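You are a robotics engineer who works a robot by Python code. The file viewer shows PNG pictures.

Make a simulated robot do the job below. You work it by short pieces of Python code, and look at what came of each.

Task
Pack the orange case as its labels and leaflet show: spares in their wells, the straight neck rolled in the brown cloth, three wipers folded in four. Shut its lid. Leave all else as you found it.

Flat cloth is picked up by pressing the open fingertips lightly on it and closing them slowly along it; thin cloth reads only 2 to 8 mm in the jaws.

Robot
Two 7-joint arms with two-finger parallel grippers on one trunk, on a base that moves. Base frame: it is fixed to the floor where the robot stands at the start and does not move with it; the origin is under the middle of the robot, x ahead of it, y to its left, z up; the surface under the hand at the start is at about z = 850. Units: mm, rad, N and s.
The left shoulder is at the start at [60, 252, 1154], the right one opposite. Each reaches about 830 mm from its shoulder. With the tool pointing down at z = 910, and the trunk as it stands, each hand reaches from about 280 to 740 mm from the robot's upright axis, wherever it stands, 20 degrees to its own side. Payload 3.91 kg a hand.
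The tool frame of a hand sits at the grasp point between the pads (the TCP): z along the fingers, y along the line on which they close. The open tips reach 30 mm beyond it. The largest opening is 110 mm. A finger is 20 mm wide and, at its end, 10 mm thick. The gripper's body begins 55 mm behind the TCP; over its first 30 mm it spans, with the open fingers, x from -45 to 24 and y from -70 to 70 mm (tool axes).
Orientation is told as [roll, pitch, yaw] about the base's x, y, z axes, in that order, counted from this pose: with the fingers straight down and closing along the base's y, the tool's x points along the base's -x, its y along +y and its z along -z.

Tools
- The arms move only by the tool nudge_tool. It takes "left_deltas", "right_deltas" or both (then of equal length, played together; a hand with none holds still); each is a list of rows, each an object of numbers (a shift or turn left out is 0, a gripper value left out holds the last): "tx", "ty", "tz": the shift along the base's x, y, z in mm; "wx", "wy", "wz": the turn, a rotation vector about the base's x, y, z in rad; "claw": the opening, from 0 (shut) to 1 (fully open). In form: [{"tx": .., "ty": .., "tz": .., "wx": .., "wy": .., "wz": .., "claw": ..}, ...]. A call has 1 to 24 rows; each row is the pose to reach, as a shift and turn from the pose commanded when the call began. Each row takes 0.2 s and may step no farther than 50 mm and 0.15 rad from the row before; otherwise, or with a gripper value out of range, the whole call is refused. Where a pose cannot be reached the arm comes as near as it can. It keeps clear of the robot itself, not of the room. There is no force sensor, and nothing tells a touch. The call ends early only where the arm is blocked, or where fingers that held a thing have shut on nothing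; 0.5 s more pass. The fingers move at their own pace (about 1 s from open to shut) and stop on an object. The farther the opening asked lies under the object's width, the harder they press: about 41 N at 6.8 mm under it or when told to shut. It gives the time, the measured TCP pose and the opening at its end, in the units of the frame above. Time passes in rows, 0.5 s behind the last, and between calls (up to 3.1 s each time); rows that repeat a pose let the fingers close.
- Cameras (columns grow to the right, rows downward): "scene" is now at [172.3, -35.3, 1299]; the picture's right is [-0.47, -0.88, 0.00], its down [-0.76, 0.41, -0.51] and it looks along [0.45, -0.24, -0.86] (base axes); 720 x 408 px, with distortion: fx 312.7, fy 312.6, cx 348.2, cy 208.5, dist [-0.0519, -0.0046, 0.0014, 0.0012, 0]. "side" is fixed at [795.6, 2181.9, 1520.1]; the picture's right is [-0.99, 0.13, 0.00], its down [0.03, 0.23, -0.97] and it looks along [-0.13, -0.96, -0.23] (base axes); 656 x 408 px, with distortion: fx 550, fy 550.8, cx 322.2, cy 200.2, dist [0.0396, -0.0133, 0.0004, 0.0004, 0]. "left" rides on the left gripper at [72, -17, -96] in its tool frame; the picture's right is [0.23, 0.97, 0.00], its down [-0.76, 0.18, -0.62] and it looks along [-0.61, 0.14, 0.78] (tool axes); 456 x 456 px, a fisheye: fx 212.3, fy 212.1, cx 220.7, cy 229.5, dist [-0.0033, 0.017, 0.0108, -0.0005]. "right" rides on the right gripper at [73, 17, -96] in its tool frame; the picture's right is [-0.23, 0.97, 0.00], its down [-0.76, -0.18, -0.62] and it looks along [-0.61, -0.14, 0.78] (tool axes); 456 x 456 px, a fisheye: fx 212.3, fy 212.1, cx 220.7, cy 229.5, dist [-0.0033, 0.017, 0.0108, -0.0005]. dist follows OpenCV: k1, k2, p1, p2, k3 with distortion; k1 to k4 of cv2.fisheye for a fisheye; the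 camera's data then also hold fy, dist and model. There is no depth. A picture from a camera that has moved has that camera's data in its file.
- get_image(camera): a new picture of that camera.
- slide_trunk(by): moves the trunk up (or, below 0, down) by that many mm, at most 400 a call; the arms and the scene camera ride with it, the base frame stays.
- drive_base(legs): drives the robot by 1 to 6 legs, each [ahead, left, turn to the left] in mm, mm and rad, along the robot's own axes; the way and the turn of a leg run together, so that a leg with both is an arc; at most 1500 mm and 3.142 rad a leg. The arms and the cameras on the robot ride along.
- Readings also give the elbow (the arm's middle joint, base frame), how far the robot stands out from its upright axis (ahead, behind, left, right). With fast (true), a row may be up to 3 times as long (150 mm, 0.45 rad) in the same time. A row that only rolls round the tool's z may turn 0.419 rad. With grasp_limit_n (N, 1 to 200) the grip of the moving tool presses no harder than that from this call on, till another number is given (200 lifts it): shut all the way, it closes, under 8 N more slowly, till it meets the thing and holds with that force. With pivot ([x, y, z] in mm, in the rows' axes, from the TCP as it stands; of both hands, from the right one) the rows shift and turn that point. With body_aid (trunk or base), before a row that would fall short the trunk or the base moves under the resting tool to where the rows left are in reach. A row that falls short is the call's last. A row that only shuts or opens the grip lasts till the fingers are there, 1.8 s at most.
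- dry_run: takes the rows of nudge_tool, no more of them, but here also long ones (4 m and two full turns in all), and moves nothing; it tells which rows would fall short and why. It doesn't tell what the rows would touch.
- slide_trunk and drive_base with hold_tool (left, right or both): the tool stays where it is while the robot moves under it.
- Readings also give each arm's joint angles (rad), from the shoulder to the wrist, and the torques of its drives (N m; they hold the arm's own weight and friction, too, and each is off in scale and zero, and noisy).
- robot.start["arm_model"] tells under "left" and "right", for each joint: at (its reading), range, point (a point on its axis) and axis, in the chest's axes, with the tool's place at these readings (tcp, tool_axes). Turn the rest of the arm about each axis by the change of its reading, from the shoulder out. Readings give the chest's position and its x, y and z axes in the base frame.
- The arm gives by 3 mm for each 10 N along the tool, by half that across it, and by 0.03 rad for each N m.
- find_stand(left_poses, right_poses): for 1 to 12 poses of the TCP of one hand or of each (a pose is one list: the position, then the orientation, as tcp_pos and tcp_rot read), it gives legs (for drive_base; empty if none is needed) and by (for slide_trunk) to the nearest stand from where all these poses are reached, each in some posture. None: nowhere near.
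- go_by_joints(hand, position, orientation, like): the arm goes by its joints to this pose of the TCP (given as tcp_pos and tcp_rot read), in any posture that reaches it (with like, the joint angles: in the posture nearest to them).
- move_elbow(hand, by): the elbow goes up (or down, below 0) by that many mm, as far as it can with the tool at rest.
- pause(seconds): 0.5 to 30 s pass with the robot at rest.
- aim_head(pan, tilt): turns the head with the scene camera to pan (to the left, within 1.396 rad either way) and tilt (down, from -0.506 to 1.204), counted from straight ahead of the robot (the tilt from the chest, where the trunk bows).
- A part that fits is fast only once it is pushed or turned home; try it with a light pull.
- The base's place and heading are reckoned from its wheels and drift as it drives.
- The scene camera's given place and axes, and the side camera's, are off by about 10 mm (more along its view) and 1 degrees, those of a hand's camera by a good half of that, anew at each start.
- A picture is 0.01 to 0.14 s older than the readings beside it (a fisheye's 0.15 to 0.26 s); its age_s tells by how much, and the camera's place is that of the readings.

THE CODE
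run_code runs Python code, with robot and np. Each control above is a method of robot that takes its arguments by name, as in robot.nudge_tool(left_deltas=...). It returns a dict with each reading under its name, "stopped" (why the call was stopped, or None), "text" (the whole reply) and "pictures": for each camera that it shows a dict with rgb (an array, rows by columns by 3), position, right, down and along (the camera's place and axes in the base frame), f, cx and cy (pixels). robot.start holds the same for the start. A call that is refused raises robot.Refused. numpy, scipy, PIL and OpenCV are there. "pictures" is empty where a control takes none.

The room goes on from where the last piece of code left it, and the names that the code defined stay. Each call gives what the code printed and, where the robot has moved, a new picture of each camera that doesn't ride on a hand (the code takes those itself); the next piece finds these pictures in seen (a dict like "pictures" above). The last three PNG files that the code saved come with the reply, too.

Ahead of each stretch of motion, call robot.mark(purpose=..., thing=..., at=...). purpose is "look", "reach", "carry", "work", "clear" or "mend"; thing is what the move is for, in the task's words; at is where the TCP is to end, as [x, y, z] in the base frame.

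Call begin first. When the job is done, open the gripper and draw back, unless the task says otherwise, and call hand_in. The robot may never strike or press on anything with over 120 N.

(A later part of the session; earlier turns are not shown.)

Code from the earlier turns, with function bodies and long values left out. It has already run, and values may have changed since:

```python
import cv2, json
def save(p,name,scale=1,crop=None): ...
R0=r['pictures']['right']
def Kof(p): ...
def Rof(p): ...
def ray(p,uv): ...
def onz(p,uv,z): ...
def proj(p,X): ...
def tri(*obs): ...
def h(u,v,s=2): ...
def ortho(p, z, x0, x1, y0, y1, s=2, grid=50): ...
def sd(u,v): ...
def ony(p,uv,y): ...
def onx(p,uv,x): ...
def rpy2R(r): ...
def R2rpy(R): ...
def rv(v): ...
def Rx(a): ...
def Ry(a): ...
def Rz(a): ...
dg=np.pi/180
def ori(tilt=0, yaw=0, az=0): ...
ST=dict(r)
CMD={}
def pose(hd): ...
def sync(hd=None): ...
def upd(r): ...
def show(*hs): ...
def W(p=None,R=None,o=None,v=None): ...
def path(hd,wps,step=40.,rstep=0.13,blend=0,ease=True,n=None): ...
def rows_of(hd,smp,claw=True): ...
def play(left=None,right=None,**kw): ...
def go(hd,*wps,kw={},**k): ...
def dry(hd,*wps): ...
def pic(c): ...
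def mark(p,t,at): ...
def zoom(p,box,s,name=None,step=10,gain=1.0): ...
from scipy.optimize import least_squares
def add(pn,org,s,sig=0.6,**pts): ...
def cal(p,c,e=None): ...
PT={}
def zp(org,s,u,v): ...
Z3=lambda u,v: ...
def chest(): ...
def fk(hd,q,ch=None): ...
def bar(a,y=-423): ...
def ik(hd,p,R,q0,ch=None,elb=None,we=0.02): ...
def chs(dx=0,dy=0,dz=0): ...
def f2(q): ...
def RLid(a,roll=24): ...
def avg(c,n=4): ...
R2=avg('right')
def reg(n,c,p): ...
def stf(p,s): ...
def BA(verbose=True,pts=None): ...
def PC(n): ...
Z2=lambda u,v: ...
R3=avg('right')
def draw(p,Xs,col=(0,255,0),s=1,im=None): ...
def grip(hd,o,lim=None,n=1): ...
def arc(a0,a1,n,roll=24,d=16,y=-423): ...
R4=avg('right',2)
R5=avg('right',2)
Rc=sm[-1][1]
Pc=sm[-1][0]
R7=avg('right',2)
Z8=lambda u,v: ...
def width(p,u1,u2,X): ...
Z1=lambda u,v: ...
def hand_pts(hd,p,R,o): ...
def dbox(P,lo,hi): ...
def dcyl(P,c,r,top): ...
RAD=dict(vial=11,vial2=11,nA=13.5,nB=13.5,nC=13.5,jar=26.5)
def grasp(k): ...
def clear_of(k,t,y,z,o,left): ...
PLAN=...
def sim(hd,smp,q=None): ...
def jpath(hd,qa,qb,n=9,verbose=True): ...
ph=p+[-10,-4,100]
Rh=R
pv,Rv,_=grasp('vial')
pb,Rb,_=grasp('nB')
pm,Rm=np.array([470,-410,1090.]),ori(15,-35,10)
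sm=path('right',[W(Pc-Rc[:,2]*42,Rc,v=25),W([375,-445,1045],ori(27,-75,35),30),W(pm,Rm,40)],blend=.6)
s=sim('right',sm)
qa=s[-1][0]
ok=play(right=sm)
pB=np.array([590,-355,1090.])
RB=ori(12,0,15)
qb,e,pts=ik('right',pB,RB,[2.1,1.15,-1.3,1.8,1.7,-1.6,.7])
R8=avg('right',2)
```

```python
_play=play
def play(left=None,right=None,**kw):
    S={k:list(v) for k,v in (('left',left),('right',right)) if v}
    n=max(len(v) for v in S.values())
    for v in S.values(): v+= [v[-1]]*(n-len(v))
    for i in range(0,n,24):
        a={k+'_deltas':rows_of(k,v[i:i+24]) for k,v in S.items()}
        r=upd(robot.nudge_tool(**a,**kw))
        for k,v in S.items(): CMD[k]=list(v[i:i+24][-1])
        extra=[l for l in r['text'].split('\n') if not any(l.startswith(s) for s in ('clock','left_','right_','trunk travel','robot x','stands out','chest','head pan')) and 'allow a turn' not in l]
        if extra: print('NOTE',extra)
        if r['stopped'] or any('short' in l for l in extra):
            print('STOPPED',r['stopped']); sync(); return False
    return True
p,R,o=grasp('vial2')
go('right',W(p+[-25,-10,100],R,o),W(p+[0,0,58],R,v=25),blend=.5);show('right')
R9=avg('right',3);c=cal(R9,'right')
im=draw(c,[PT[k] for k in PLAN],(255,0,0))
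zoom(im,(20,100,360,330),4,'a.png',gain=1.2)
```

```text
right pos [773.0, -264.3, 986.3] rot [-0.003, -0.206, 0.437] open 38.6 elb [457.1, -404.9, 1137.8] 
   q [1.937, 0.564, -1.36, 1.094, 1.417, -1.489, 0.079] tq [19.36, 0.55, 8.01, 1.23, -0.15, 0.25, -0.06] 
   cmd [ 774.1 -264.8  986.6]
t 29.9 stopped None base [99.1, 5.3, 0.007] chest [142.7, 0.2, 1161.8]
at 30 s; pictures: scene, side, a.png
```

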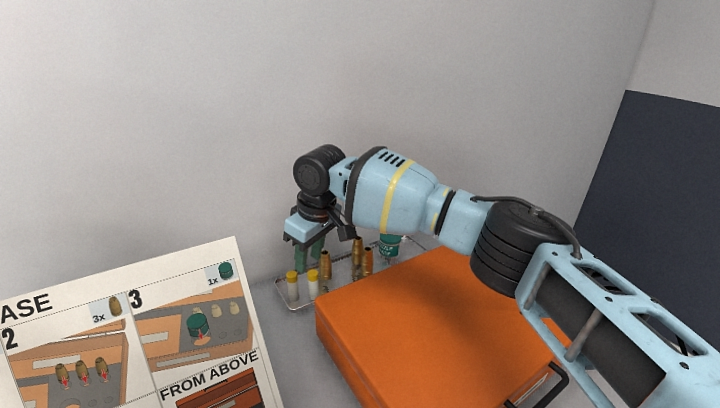

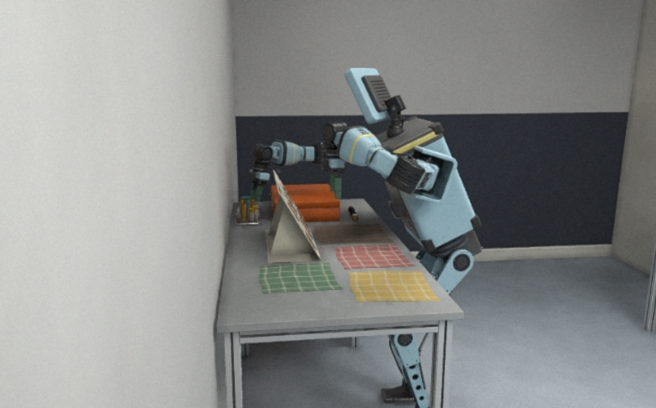

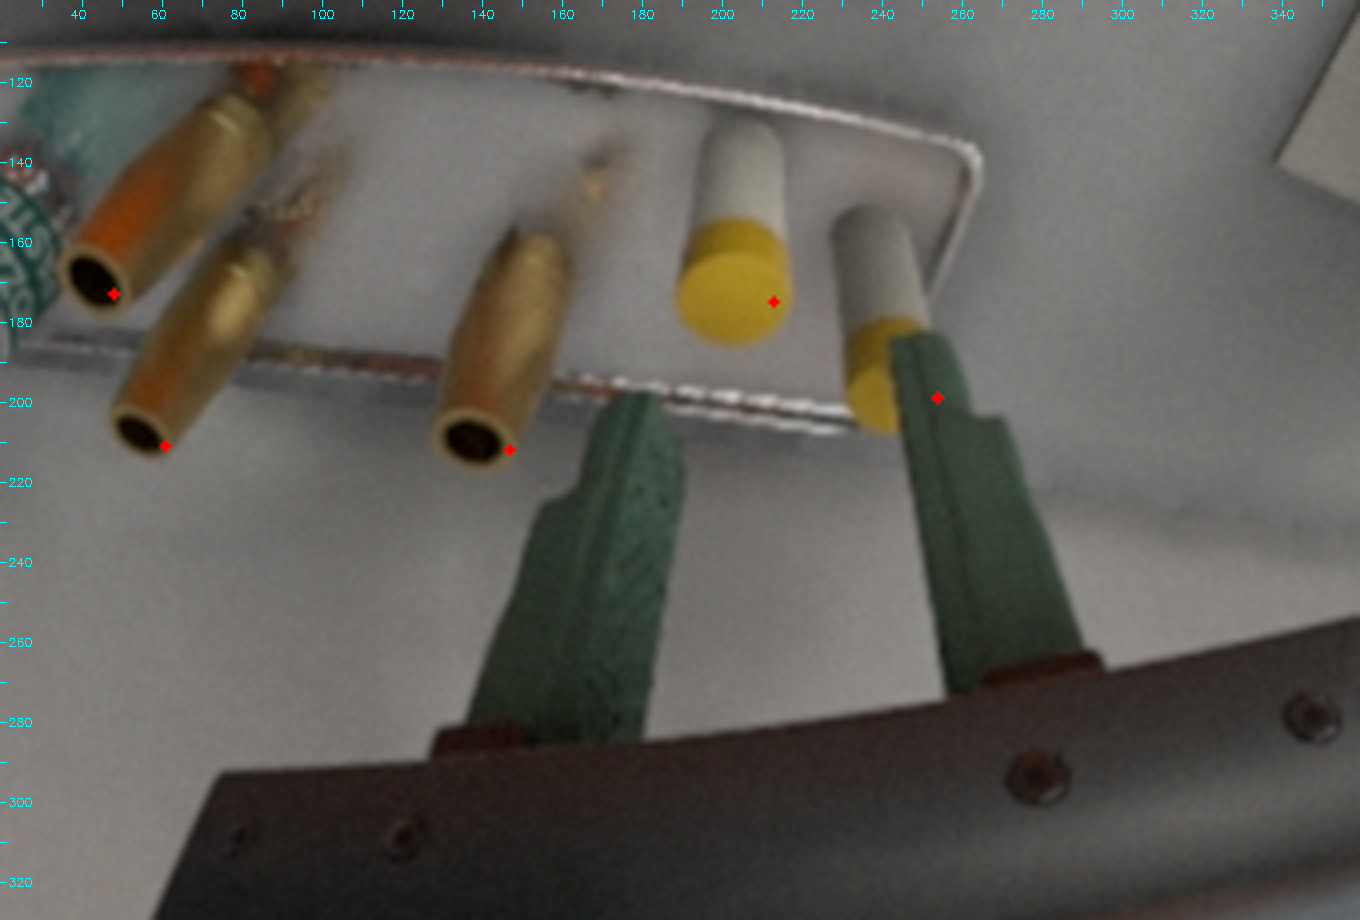

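```python
def toolpts(hd,pts):
    p,R=pose(hd);return np.array(pts,float)@R.T+p
o=ST['right_opening']
print(proj(c,toolpts('right',[(10,o/2,30),(10,-o/2,30),(-10,-o/2,30),(10,o/2+10,30),(10,-o/2-10,30)])))
def shift(a,b,box):
    A=cv2.cvtColor(a['rgb'],cv2.COLOR_RGB2GRAY).astype(np.float32);B=cv2.cvtColor(b['rgb'],cv2.COLOR_RGB2GRAY).astype(np.float32)
    x0,y0,x1,y1=box;T=cv2.resize(A[y0:y1,x0:x1],None,fx=4,fy=4,interpolation=cv2.INTER_CUBIC);I=cv2.resize(B[y0-6:y1+6,x0-6:x1+6],None,fx=4,fy=4,interpolation=cv2.INTER_CUBIC)
    m=cv2.matchTemplate(I,T,cv2.TM_CCOEFF_NORMED);_,v,_,l=cv2.minMaxLoc(m);return (l[0]/4-6,l[1]/4-6,round(v,2))
for nm,q in dict(R0=R0,R3=R3,R4=R4,R5=R5,R7=R7,R8=R8,R9=R9).items():
    print(nm,[shift(R2,q,b) for b in((268,282,294,306),(110,298,136,320),(338,268,362,290),(150,375,228,402))])
Z9=lambda u,v: zp((20,100),4,u,v)
for k,uv in dict(vial2=(733,298),nA=(473,440),nB=(141,434),nC=(95,277)).items(): print(k,onz(c,Z9(*uv),PT[k][2]),onz(c,Z9(*uv),PT[k][2])-PT[k])
S9=avg('scene',3);c9=cal(S9,'scene')
zoom(draw(c9,toolpts('right',[(a,b*(o/2+d),30) for a in(-10,10) for b in(1,-1) for d in(0,10)]),(255,0,0)),(270,200,380,310),8,'b.png',gain=1.3)
```

```text
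[[241.3 183.3]
 [185.2 195. ]
 [193.7 218.1]
 [256.2 180.6]
 [171.7 198.1]]
R0 [(0.25, -0.5, 0.75), (1.25, -0.25, 0.54), (0.25, -0.5, 0.81), (0.25, 0.0, 0.97)]
R3 [(0.25, 0.0, 0.99), (0.25, 0.0, 0.98), (0.0, 0.0, 0.98), (0.25, 0.0, 0.98)]
R4 [(-0.5, -0.25, 0.89), (-0.25, -0.25, 0.88), (-0.25, 0.0, 0.92), (-0.5, 0.0, 0.99)]
R5 [(0.0, -0.25, 0.88), (0.25, -0.5, 0.83), (0.0, -0.25, 0.89), (0.0, 0.0, 0.99)]
R7 [(0.0, -0.25, 0.86), (0.25, -0.5, 0.87), (0.25, -0.25, 0.9), (0.25, 0.0, 0.99)]
R8 [(-1.5, -0.25, 0.76), (-0.75, 0.0, 0.79), (-1.25, -0.25, 0.79), (-2.0, -0.25, 0.97)]
R9 [(-1.75, -0.25, 0.81), (0.5, 0.5, 0.65), (-1.5, -0.25, 0.72), (-2.25, -0.25, 0.96)]
vial2 [ 777.5 -271.7  928.3] [ 0.2 -8.3  0. ]
nA [ 825.  -325.4  928.5] [-1.5 -8.8  0. ]
nB [ 834.4 -420.6  928.6] [-4.1 -6.2  0. ]
nC [ 784.5 -415.1  928.6] [-4.7 -4.1  0. ]
at 30 s; pictures: b.png
```

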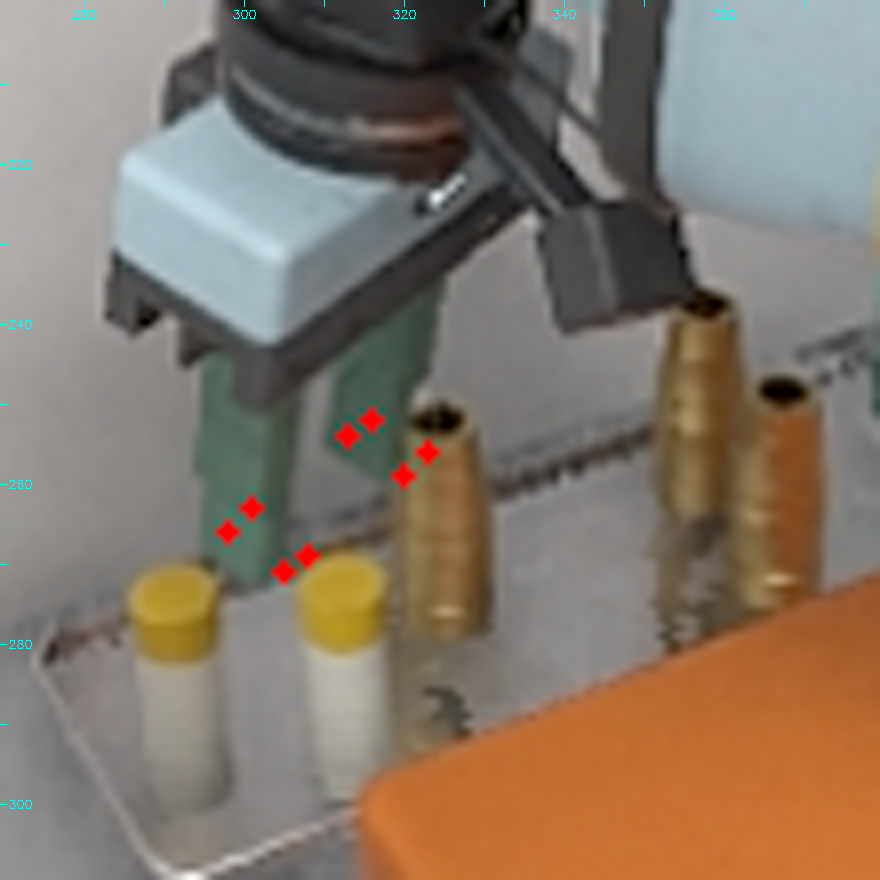

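```python
Q={'R0':[0.157,2.107,0.443,1.878,2.089,-1.52,0.487],'R1':[0.159,2.107,0.443,1.878,2.091,-1.52,0.487],'R2':[0.103,2.189,0.501,1.201,2.578,-1.169,1.339],
 'R4':[0.234,1.686,0.808,1.824,2.032,-1.395,1.861],'R5':[-0.194,0.74,1.164,2.423,1.7,-1.726,1.695],'R7':[-0.236,0.644,1.073,2.412,1.599,-1.679,1.599],
 'R8':[2.072,1.148,-1.265,1.881,1.611,-1.716,0.74],'R9':list(ST['right_joint angles']),'L0':[2.262,0.225,-1.515,1.471,-1.34,1.703,-1.869]}
obs9={k:Z9(*uv) for k,uv in dict(vial2=(733,298),nA=(473,440),nB=(141,434),nC=(95,277),vial=(888,400)).items()}
def fitoff(c,obs):
    f=lambda d: np.concatenate([proj(c,PT[k]+d)-uv for k,uv in obs.items()]+[d/10])
    s=least_squares(f,np.zeros(3));return s.x,s.fun[:-3].reshape(-1,2)
print(fitoff(c,obs9))
c8_=cal(R8,'right')
print(fitoff(c8_,dict(vial=h(597,434),vial2=h(558,429),nC=h(397,472),nB=h(407,503),bFR=h(636,97),lBR=h(699,127))))
zoom(R8,(170,40,370,270),5,'a.png',gain=1.3)
```

```text
(array([ 1.4, -9.1, -3.1]), array([[-1.2, -1.1],
       [ 0.5, -0.2],
       [ 0.7,  1.3],
       [-0.5,  3.3],
       [ 1.3, -2.9]]))
(array([ 1.5, -6.5, -1.7]), array([[ 1.3,  0.2],
       [ 0.5,  0.4],
       [ 1.4,  1.4],
       [ 2. ,  0.8],
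       [-2.2, -0.6],
       [-1.8, -1.4]]))
at 30 s; pictures: a.png
```

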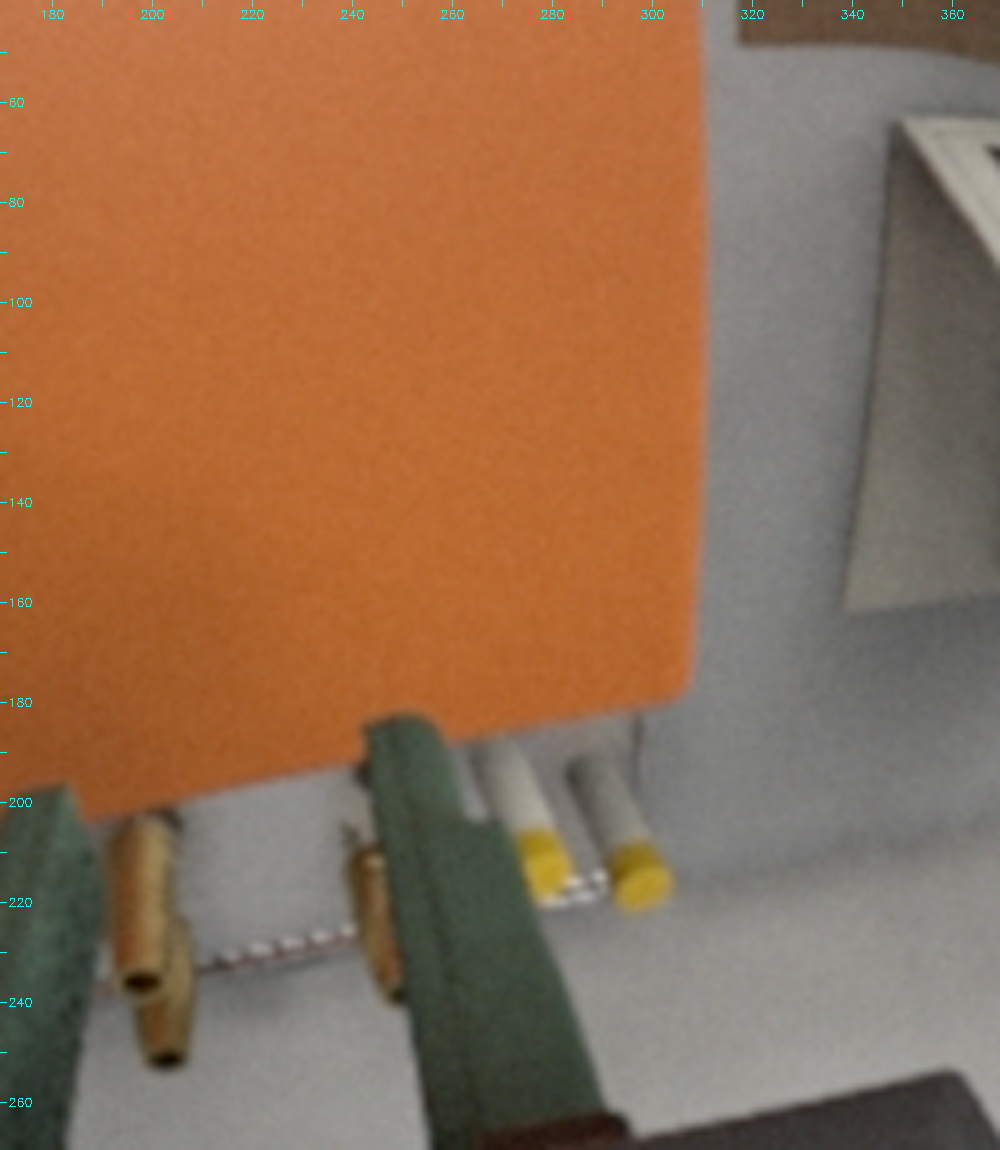

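```python
OFF=np.array([0.2,-8.3,-1.5])
STG=dict(vial2=(262,-618),vial=(262,-562),nA=(335,-618),nC=(335,-560),nB=(335,-502),jar=(262,-490))
p,R,o=grasp('vial2');p=p+OFF
def carry_path(k,p,R,yaw=0,zend=None,zc=118):
    t,y,z,o=PLAN[k];R2=Rz((yaw-y)*dg)@R
    p2=np.array([STG[k][0],STG[k][1],0])-R2[:,2]*17;p2[2]=p[2]-2 if zend is None else zend
    u=(p2-p)*[1,1,0];u/=np.linalg.norm(u)
    return [W(p+[0,0,25],R,v=25),W(p+[0,0,zc-15]+u*5,R,v=40),W(p+[0,0,zc+8]+u*50,None),W([p2[0]+70,p2[1]+15,p[2]+zc+5],R2),W(p2+[0,0,80],R2,v=40),W(p2+[0,0,14],R2,v=30)],p2,R2
wps,p2,R2_=carry_path('vial2',p,R)
print(dry('right',W(p,R),*[w for w in wps if w['R'] is not None]))
mark('reach','spares: yellow-capped tube',p)
go('right',W(p+[0,0,36],R,v=25),W(p,R,v=20))
Ra=pic('right')
grip('right',0,10);show('right')
Rb=avg('right',2)
save(np.hstack([zoom(Ra,(130,120,300,300),4,gain=1.3),zoom(Rb,(130,120,300,300),4,gain=1.3)]),'a.png')
sm=path('right',wps,blend=.5,step=48);s=sim('right',sm);print(len(sm),[x[2][3].round().tolist() for x in s[::3]],f2(s[-1][0]))
```

```text
every row is in reach
right pos [773.5, -273.1, 927.1] rot [-0.004, -0.208, 0.438] open 22.6 elb [452.9, -408.9, 1112.9] 
   q [1.859, 0.576, -1.403, 1.084, 1.403, -1.377, 0.059] tq [20.11, 0.76, 8.11, 1.57, -0.08, 0.18, -0.04] 
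   cmd [ 774.3 -273.1  927.1]
t 32.7 stopped None base [99.2, 5.3, 0.007] chest [142.9, 0.1, 1161.5]
20 [[454.0, -409.0, 1119.0], [442.0, -432.0, 1163.0], [343.0, -532.0, 1160.0], [211.0, -582.0, 1160.0], [73.0, -574.0, 1160.0], [-28.0, -527.0, 1148.0], [-65.0, -497.0, 1127.0]] [2.13, 2.41, -1.68, 2.1, 1.54, -1.39, -0.31]
at 33 s; pictures: scene, side, a.png
```

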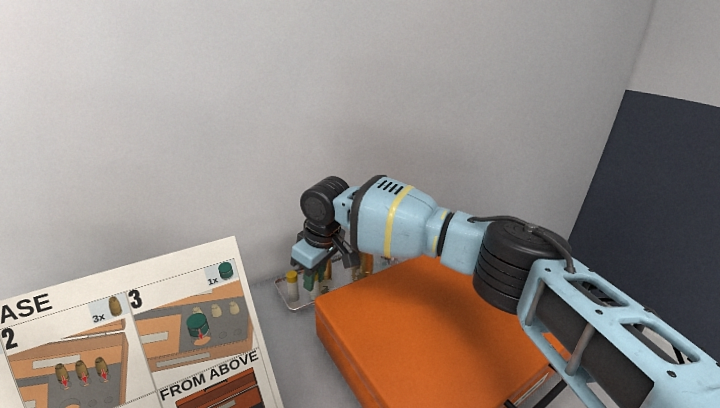

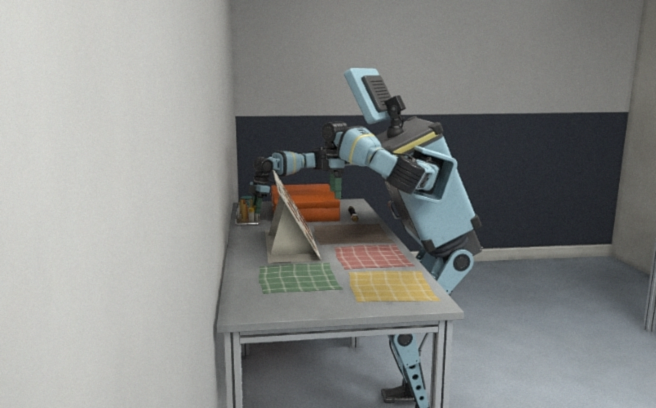

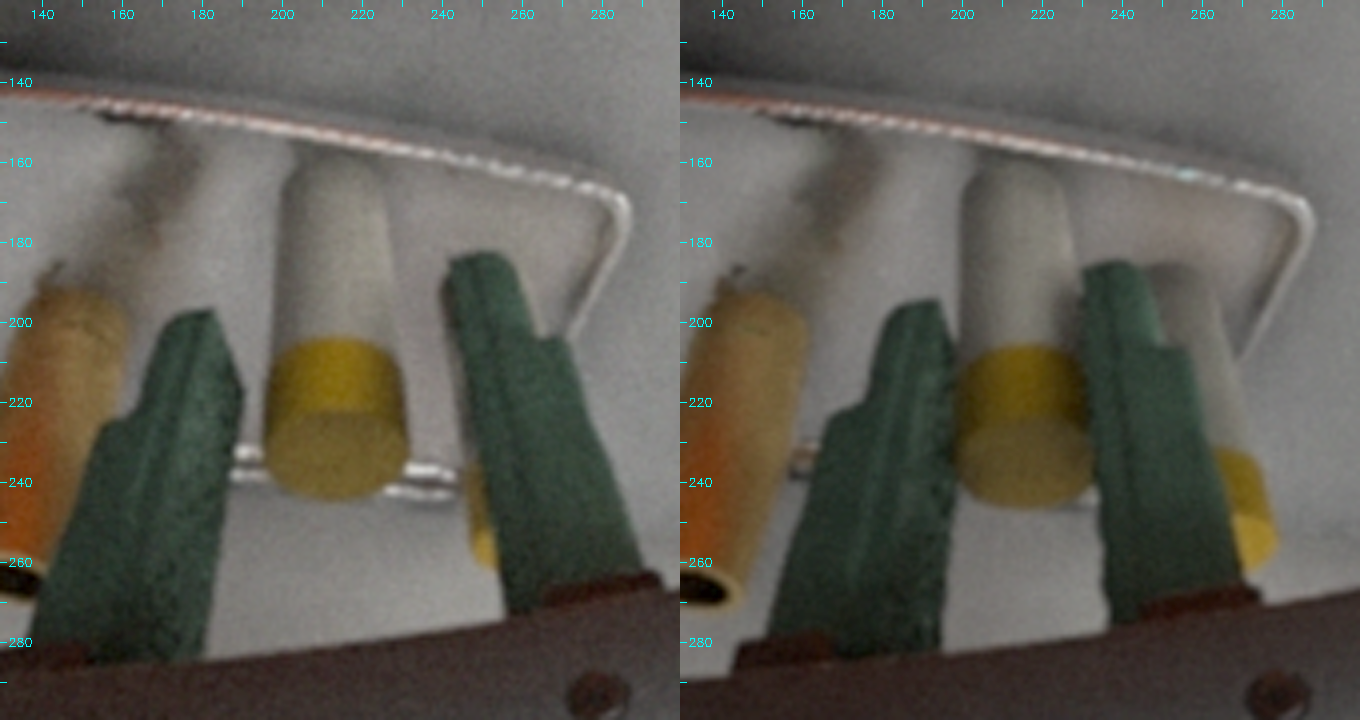

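```python
GZ={'vial2':ST['right_tcp_pos'][2]}
mark('carry','spares: yellow-capped tube',p2)
play(right=sm);show('right')
Rc_=avg('right',3);save(Rc_,'r.png',2)
```

```text
right pos [258.2, -617.5, 938.6] rot [0.0, -0.206, 0.0] open 22.6 elb [-65.0, -497.2, 1130.1] 
   q [2.1, 2.405, -1.677, 2.098, 1.553, -1.367, -0.311] tq [-5.46, -1.6, 9.2, 0.6, 0.03, 0.06, -0.09] 
   cmd [ 258.5 -618.   939.1]
t 37.1 stopped None base [99.1, 5.3, 0.007] chest [142.9, 0.1, 1161.3]
at 37 s; pictures: scene, side, r.png
```

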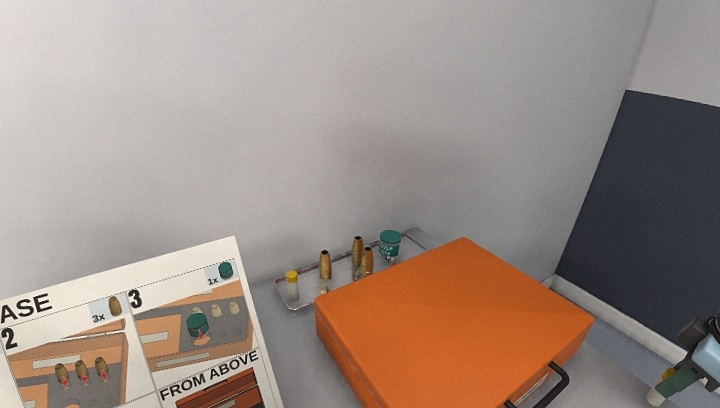

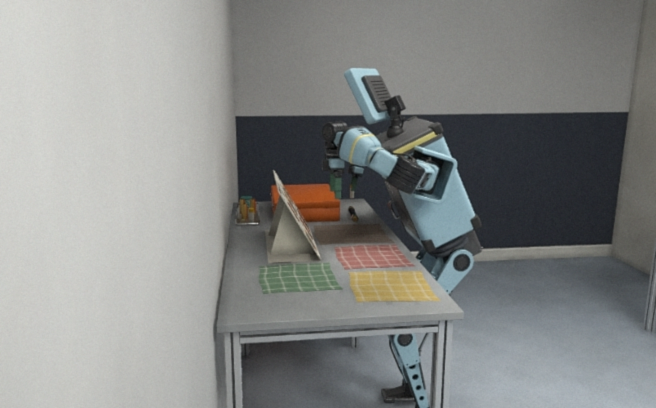

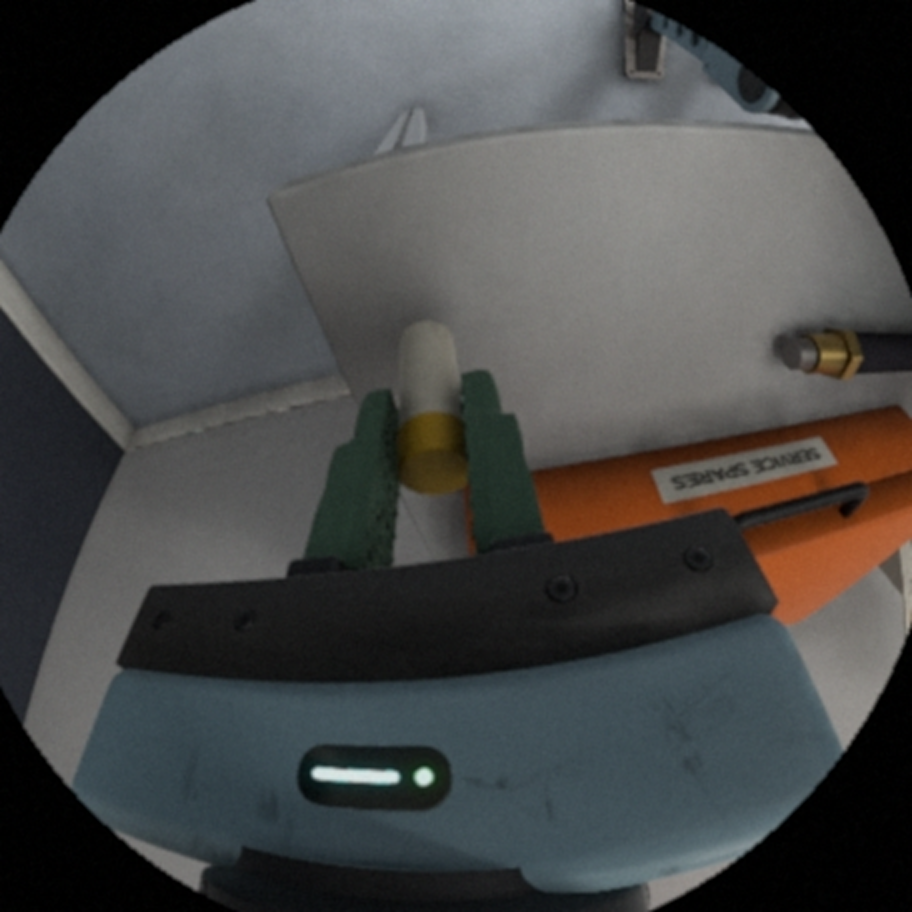

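```python
PT['tcorner']=onz(PC('S3'),h(1280,762),854.4);PT['neckR']=np.array([310.6,-417.4,869.3])
s0=PC('S0');Z0=lambda u,v: zp((270,0),4,u,v)
for k,uv in dict(sTL=(724,648),sTR=(989,537),sBL=(709,689),sBR=(970,577)).items(): PT[k]=onx(s0,Z0(*uv),395.8)
cc=cal(Rc_,'right')
print(PT['tcorner'],fitoff(cc,dict(tcorner=h(269,198),neckR=h(791,352),sTL=h(837,464),sBL=h(821,437),sBR=h(653,470),sTR=h(663,502))))
Sx=avg('scene',3);o=22.6
zoom(draw(PC('S8')|{'rgb':Sx['rgb']},toolpts('right',[(a,b*(o/2+d),30) for a in(-10,10) for b in(1,-1) for d in(10,)]),(255,0,0)),(630,340,720,408),10,'b.png',gain=1.3)
```

```text
[ 195.4 -661.2  854.4] (array([-3.7,  0.4,  0.7]), array([[ 1.8,  0.7],
       [ 4.6,  1.3],
       [ 3.2,  0.1],
       [-0.3, -1.5],
       [-8. , -1.7],
       [-0.8,  0.4]]))
at 37 s; pictures: b.png
```

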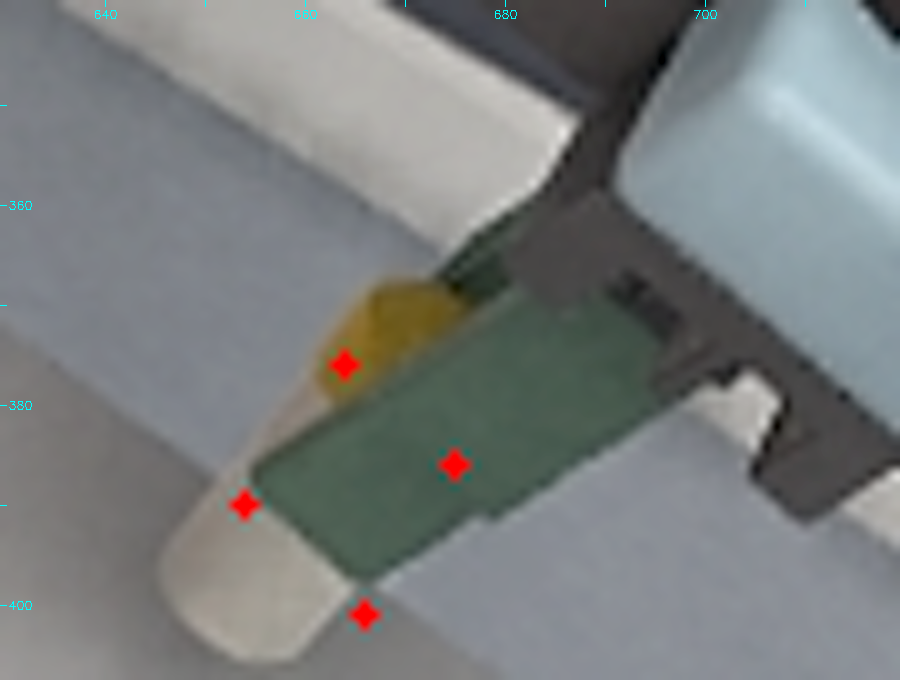

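```python
go('right',W(p2+[0,0,0.3],R2_,v=7));show('right')
Rd=avg('right',3)
save(np.hstack([zoom(Rc_,(170,130,270,260),6,gain=1.3),zoom(Rd,(170,130,270,260),6,gain=1.3)]),'a.png')
print(shift(Rc_,Rd,(204,200,228,225)),shift(Rc_,Rd,(232,180,262,215)))
```

```text
right pos [258.2, -617.7, 925.3] rot [0.002, -0.204, -0.002] open 22.6 elb [-64.1, -498.0, 1128.2] 
   q [2.1, 2.403, -1.721, 2.093, 1.532, -1.33, -0.312] tq [-4.81, -1.46, 8.98, 0.65, -0.03, 0.18, -0.09] 
   cmd [ 258.5 -618.   925.4]
t 37.8 stopped None base [99.1, 5.3, 0.007] chest [142.9, 0.2, 1161.1]
(0.0, 0.0, 0.99) (0.0, 0.0, 1.0)
at 38 s; pictures: scene, side, a.png
```

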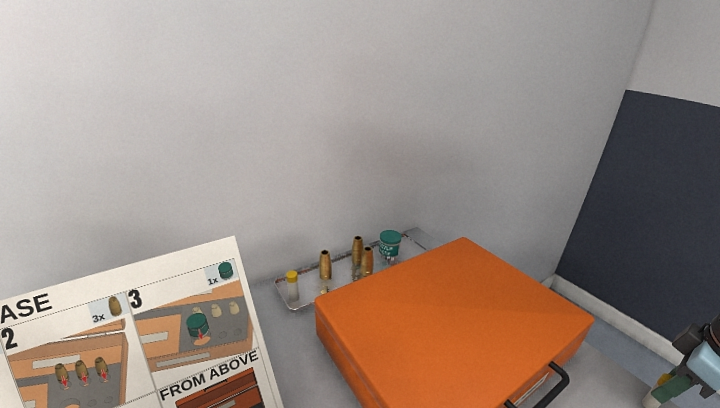

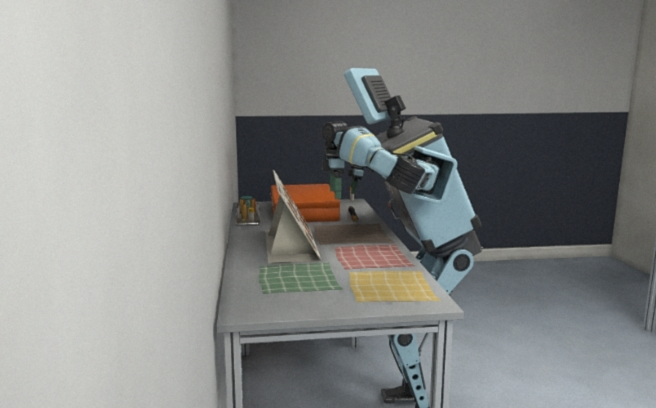

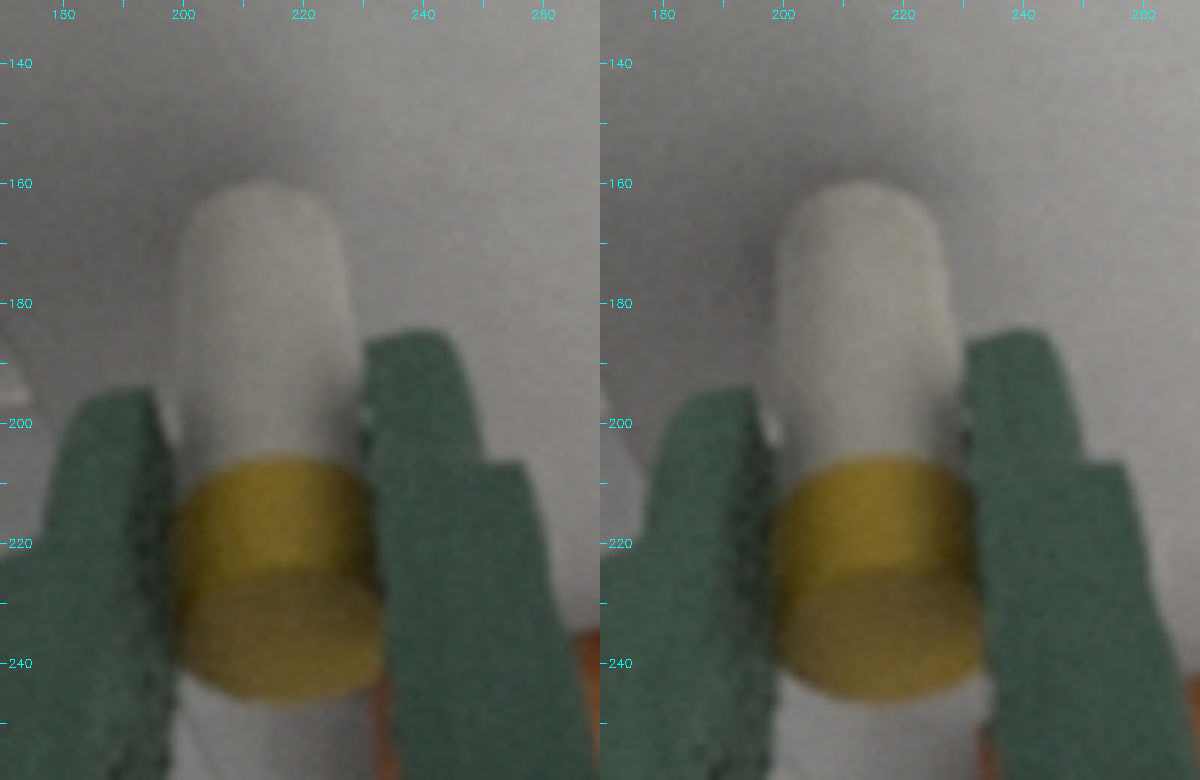

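```python
go('right',W(p2+[0,0,-2.7],R2_,v=7));show('right')
Re=avg('right',3)
print(shift(Rc_,Re,(204,200,228,225)),shift(Rc_,Re,(232,180,262,215)))
save(np.hstack([zoom(Rd,(170,130,270,260),6,gain=1.3),zoom(Re,(170,130,270,260),6,gain=1.3)]),'a.png')
```

```text
right pos [258.2, -617.7, 922.4] rot [0.0, -0.206, -0.001] open 22.6 elb [-64.1, -498.0, 1128.2] 
   q [2.1, 2.403, -1.731, 2.093, 1.527, -1.321, -0.312] tq [-4.95, -1.85, 9.01, 0.95, -0.06, 0.2, -0.04] 
   cmd [ 258.5 -618.   922.4]
t 38.3 stopped None base [99.1, 5.3, 0.007] chest [142.9, 0.3, 1161.1]
(0.0, 0.0, 0.99) (0.0, -0.25, 1.0)
at 38 s; pictures: scene, side, a.png
```

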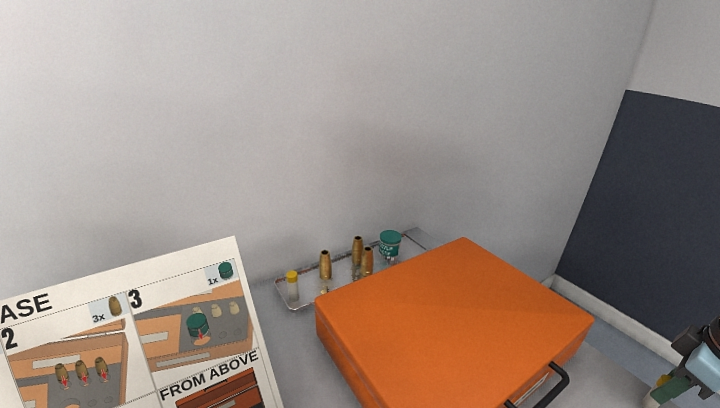

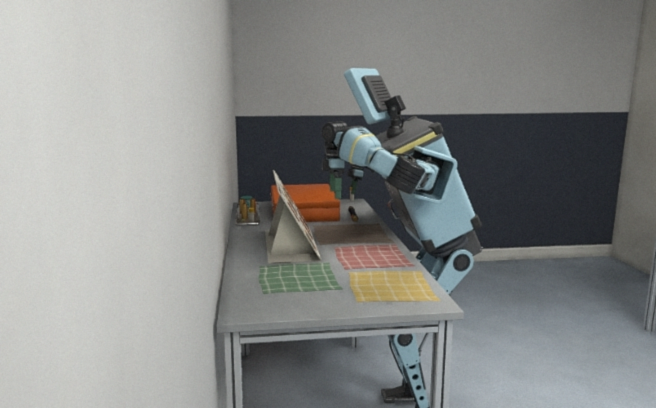

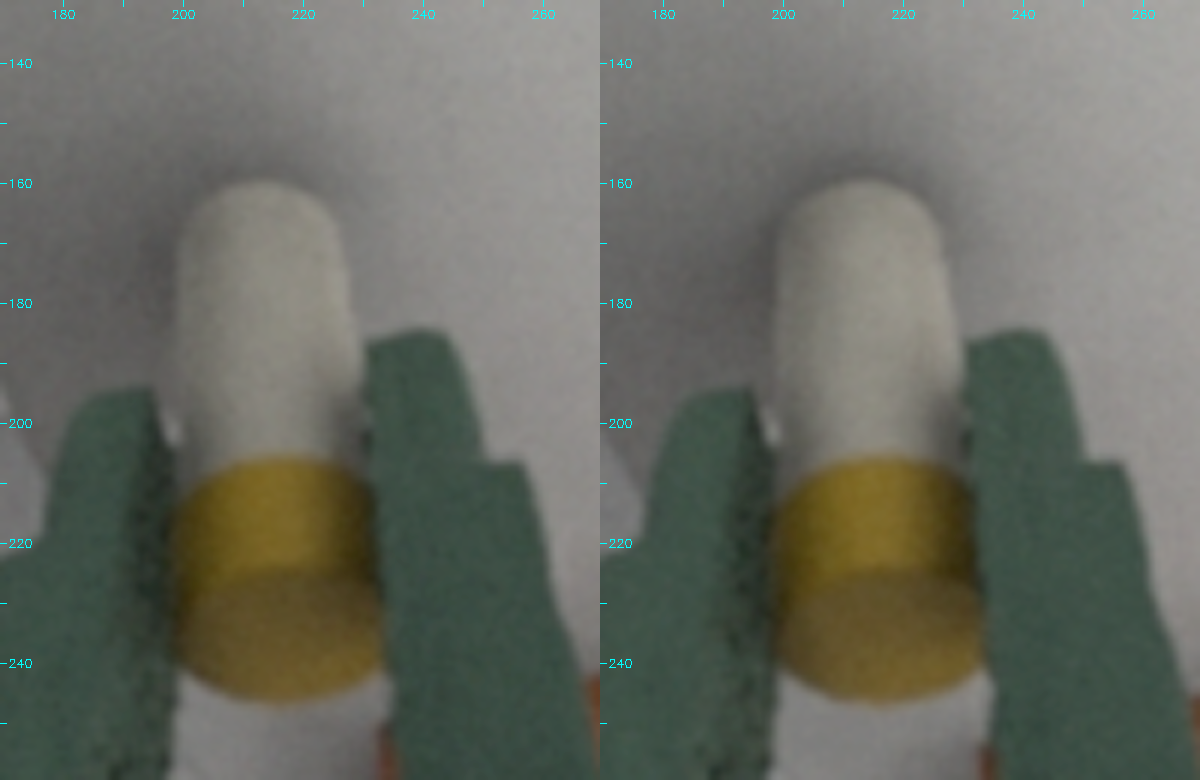

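```python
go('right',W(p2+[0,0,-4.7],R2_,v=7));show('right')
Rf=avg('right',3)
print(shift(Rc_,Rf,(204,200,228,225)),shift(Rc_,Rf,(232,180,262,215)),shift(Rc_,Rf,(196,153,230,172)))
save(np.hstack([zoom(Re,(170,130,270,260),6,gain=1.3),zoom(Rf,(170,130,270,260),6,gain=1.3)]),'a.png')
```

```text
right pos [258.5, -617.7, 920.4] rot [0.0, -0.206, -0.001] open 22.6 elb [-64.1, -498.0, 1128.2] 
   q [2.1, 2.402, -1.737, 2.091, 1.524, -1.316, -0.312] tq [-5.28, -1.52, 8.6, 0.91, 0.0, 0.2, -0.05] 
   cmd [ 258.5 -618.   920.4]
t 38.9 stopped None base [99.1, 5.3, 0.007] chest [142.9, 0.3, 1161.1]
(0.0, 0.0, 0.99) (0.0, -0.25, 0.99) (0.25, 0.75, 0.9)
at 39 s; pictures: scene, side, a.png
```

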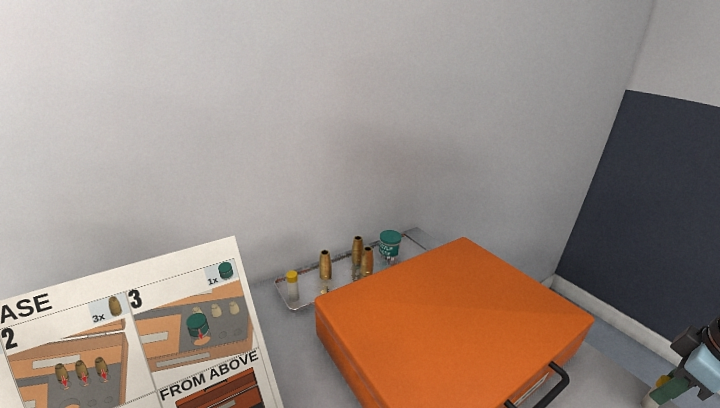

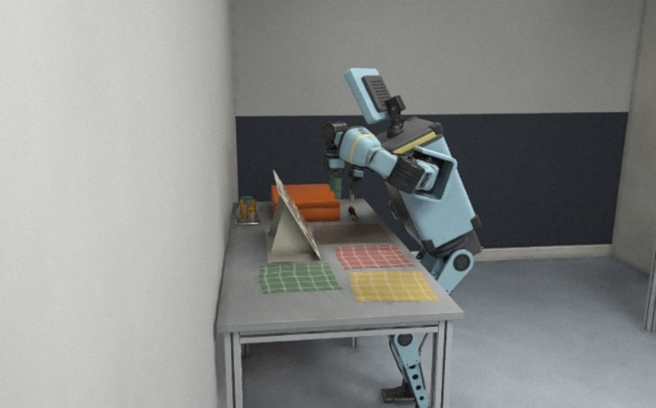

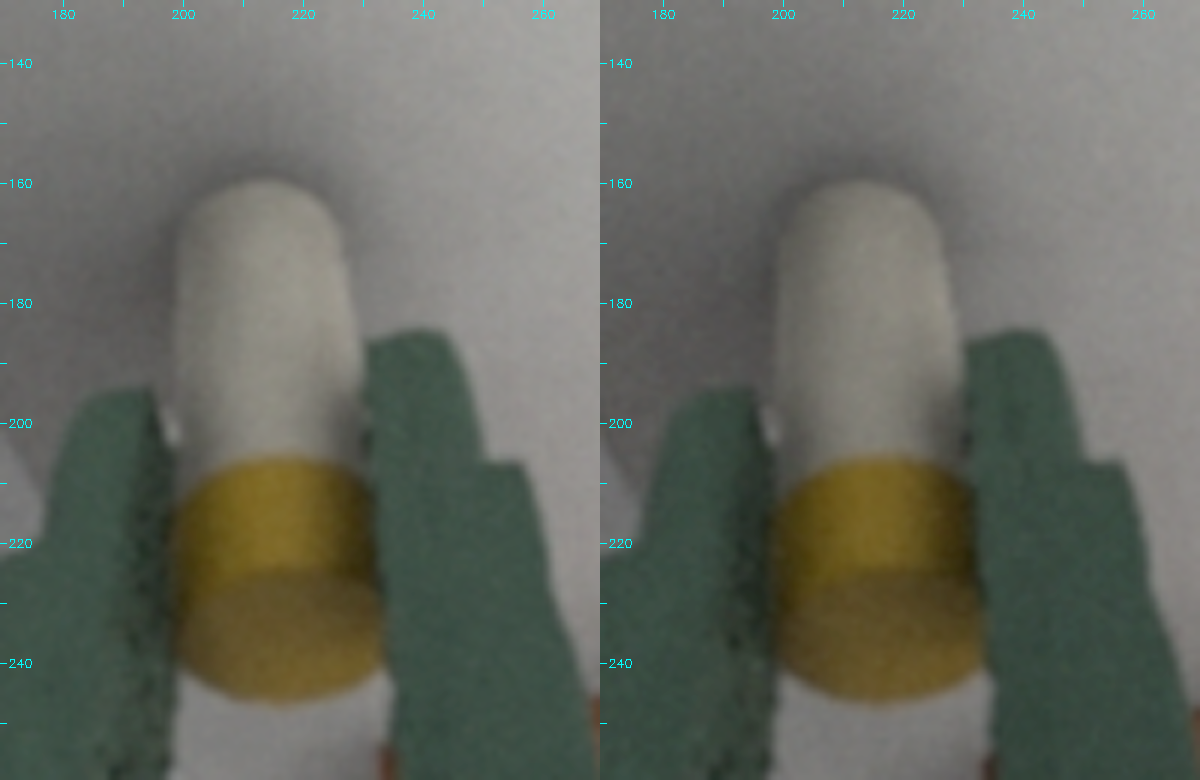

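```python
def sub(a,b,box):
    A=cv2.cvtColor(a['rgb'],cv2.COLOR_RGB2GRAY).astype(np.float32);B=cv2.cvtColor(b['rgb'],cv2.COLOR_RGB2GRAY).astype(np.float32)
    x0,y0,x1,y1=box;m=14
    T=cv2.resize(A[y0:y1,x0:x1],None,fx=8,fy=8,interpolation=cv2.INTER_CUBIC);I=cv2.resize(B[y0-m:y1+m,x0-m:x1+m],None,fx=8,fy=8,interpolation=cv2.INTER_CUBIC)
    r=cv2.matchTemplate(I,T,cv2.TM_CCOEFF_NORMED);_,v,_,l=cv2.minMaxLoc(r);return (l[0]/8-m,l[1]/8-m)
for nm,(a,b) in dict(cd=(Rc_,Rd),de=(Rd,Re),ef=(Re,Rf)).items():
    print(nm,[sub(a,b,bx) for bx in((322,215,425,255),(385,160,435,195),(120,85,155,115),(45,205,85,235))])
```

```text
cd [(4.5, 7.125), (6.625, 6.625), (-4.5, 3.875), (-0.5, 1.125)]
de [(1.625, 3.125), (2.5, 3.25), (-2.25, 2.375), (-0.125, 0.75)]
ef [(1.375, 1.875), (2.0, 1.875), (-1.0, 0.75), (-0.125, 0.25)]
at 39 s; pictures: none, as the robot has not moved
```

```python
def release_and_next(p2,R2,o_open,k,off,stop=58):
    pn,Rn,on=grasp(k);pn=pn+off
    mark('clear','spare set on the table',p2+[0,0,70])
    play(right=[(p2,R2,o_open)])
    mark('reach','spares: '+NAME[k],pn)
    wps=[W(p2+[0,0,45],R2,v=35),W([p2[0]+70,p2[1]+15,1015],None),W([pn[0]-60,pn[1]-25,1020],Rn,on),W(pn+[0,0,stop+8],Rn,v=35),W(pn+[0,0,stop],Rn,v=25)]
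    go('right',*wps,blend=.5,step=48)
    return pn,Rn
NAME=dict(vial='yellow-capped tube',vial2='yellow-capped tube',nA='brass nozzle',nB='brass nozzle',nC='brass nozzle',jar='green tin')
STAGED={'vial2':(p2+[0,0,-1.5],R2_)}
p,R=release_and_next(p2+[0,0,-1.5],R2_,40,'vial',OFF);show('right')
Ra=avg('right',2);c=cal(Ra,'right')
zoom(draw(c,[PT[k]+OFF for k in PLAN],(255,0,0)),(20,100,360,330),4,'a.png',gain=1.2)
```

```text
right pos [791.6, -231.1, 985.1] rot [0.0, -0.206, 0.005] open 42.5 elb [475.1, -364.9, 1152.0] 
   q [1.997, 0.433, -1.473, 0.983, 1.403, -1.463, 0.541] tq [19.87, 0.29, 7.46, 0.96, -0.22, 0.21, 0.0] 
   cmd [ 792.7 -231.8  985.1]
t 43.6 stopped None base [99.1, 5.3, 0.007] chest [142.6, -0.1, 1162.1]
at 44 s; pictures: scene, side, a.png
```

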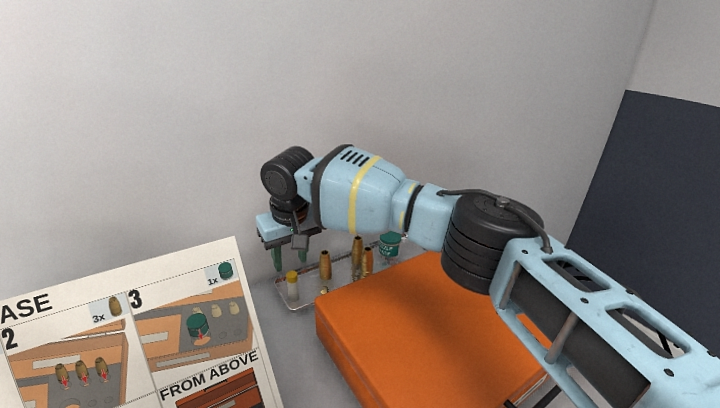

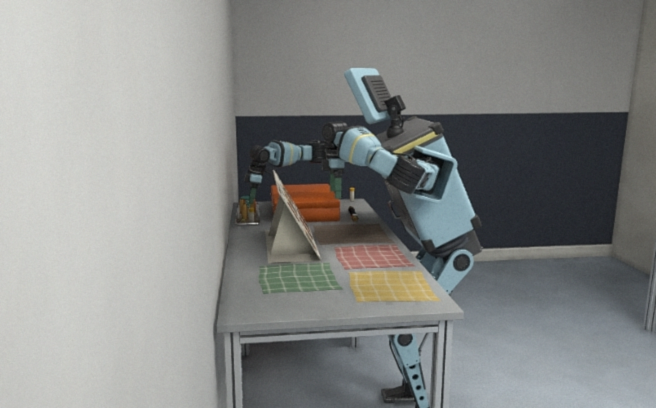

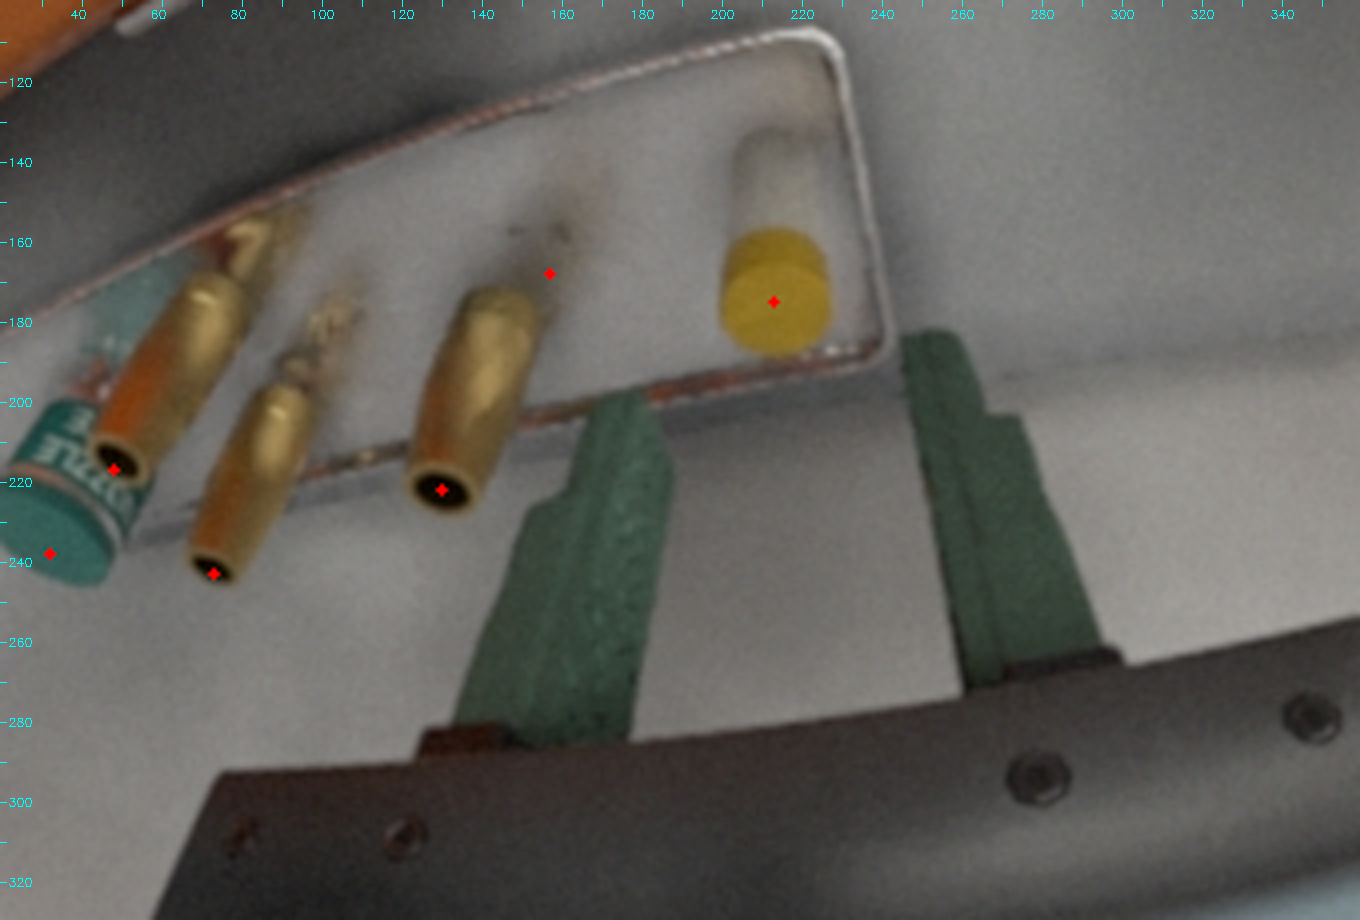

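```python
def take_across(k,p,R,force,dz=-3.3):
    go('right',W(p,R,v=24))
    grip('right',0,force);print('grip',k,ST['right_opening'],ST['right_tcp_pos'])
    G=pic('right')
    if abs(ST['right_opening']-2*RAD[k])>4: print('odd width');return G,None,None
    wps,p2,R2=carry_path(k,p,R,zend=p[2]+dz)
    mark('carry','spares: '+NAME[k],p2)
    ok=go('right',*wps,W(p2,R2,v=9),blend=.5,step=48)
    STAGED[k]=(p2,R2);print('set',ST['right_opening'],ST['right_tcp_pos'])
    return G,p2,R2
G,p2,R2_=take_across('vial',p+[.8,0,0],R,10)
H=avg('right',2)
save(np.hstack([zoom(G,(110,110,310,290),3,gain=1.3),zoom(H,(110,110,310,290),3,gain=1.3)]),'a.png')
```

```text
grip vial 22.6 [793.0, -231.6, 927.0]
set 22.6 [257.5, -561.9, 923.4]
at 51 s; pictures: scene, side, a.png
```

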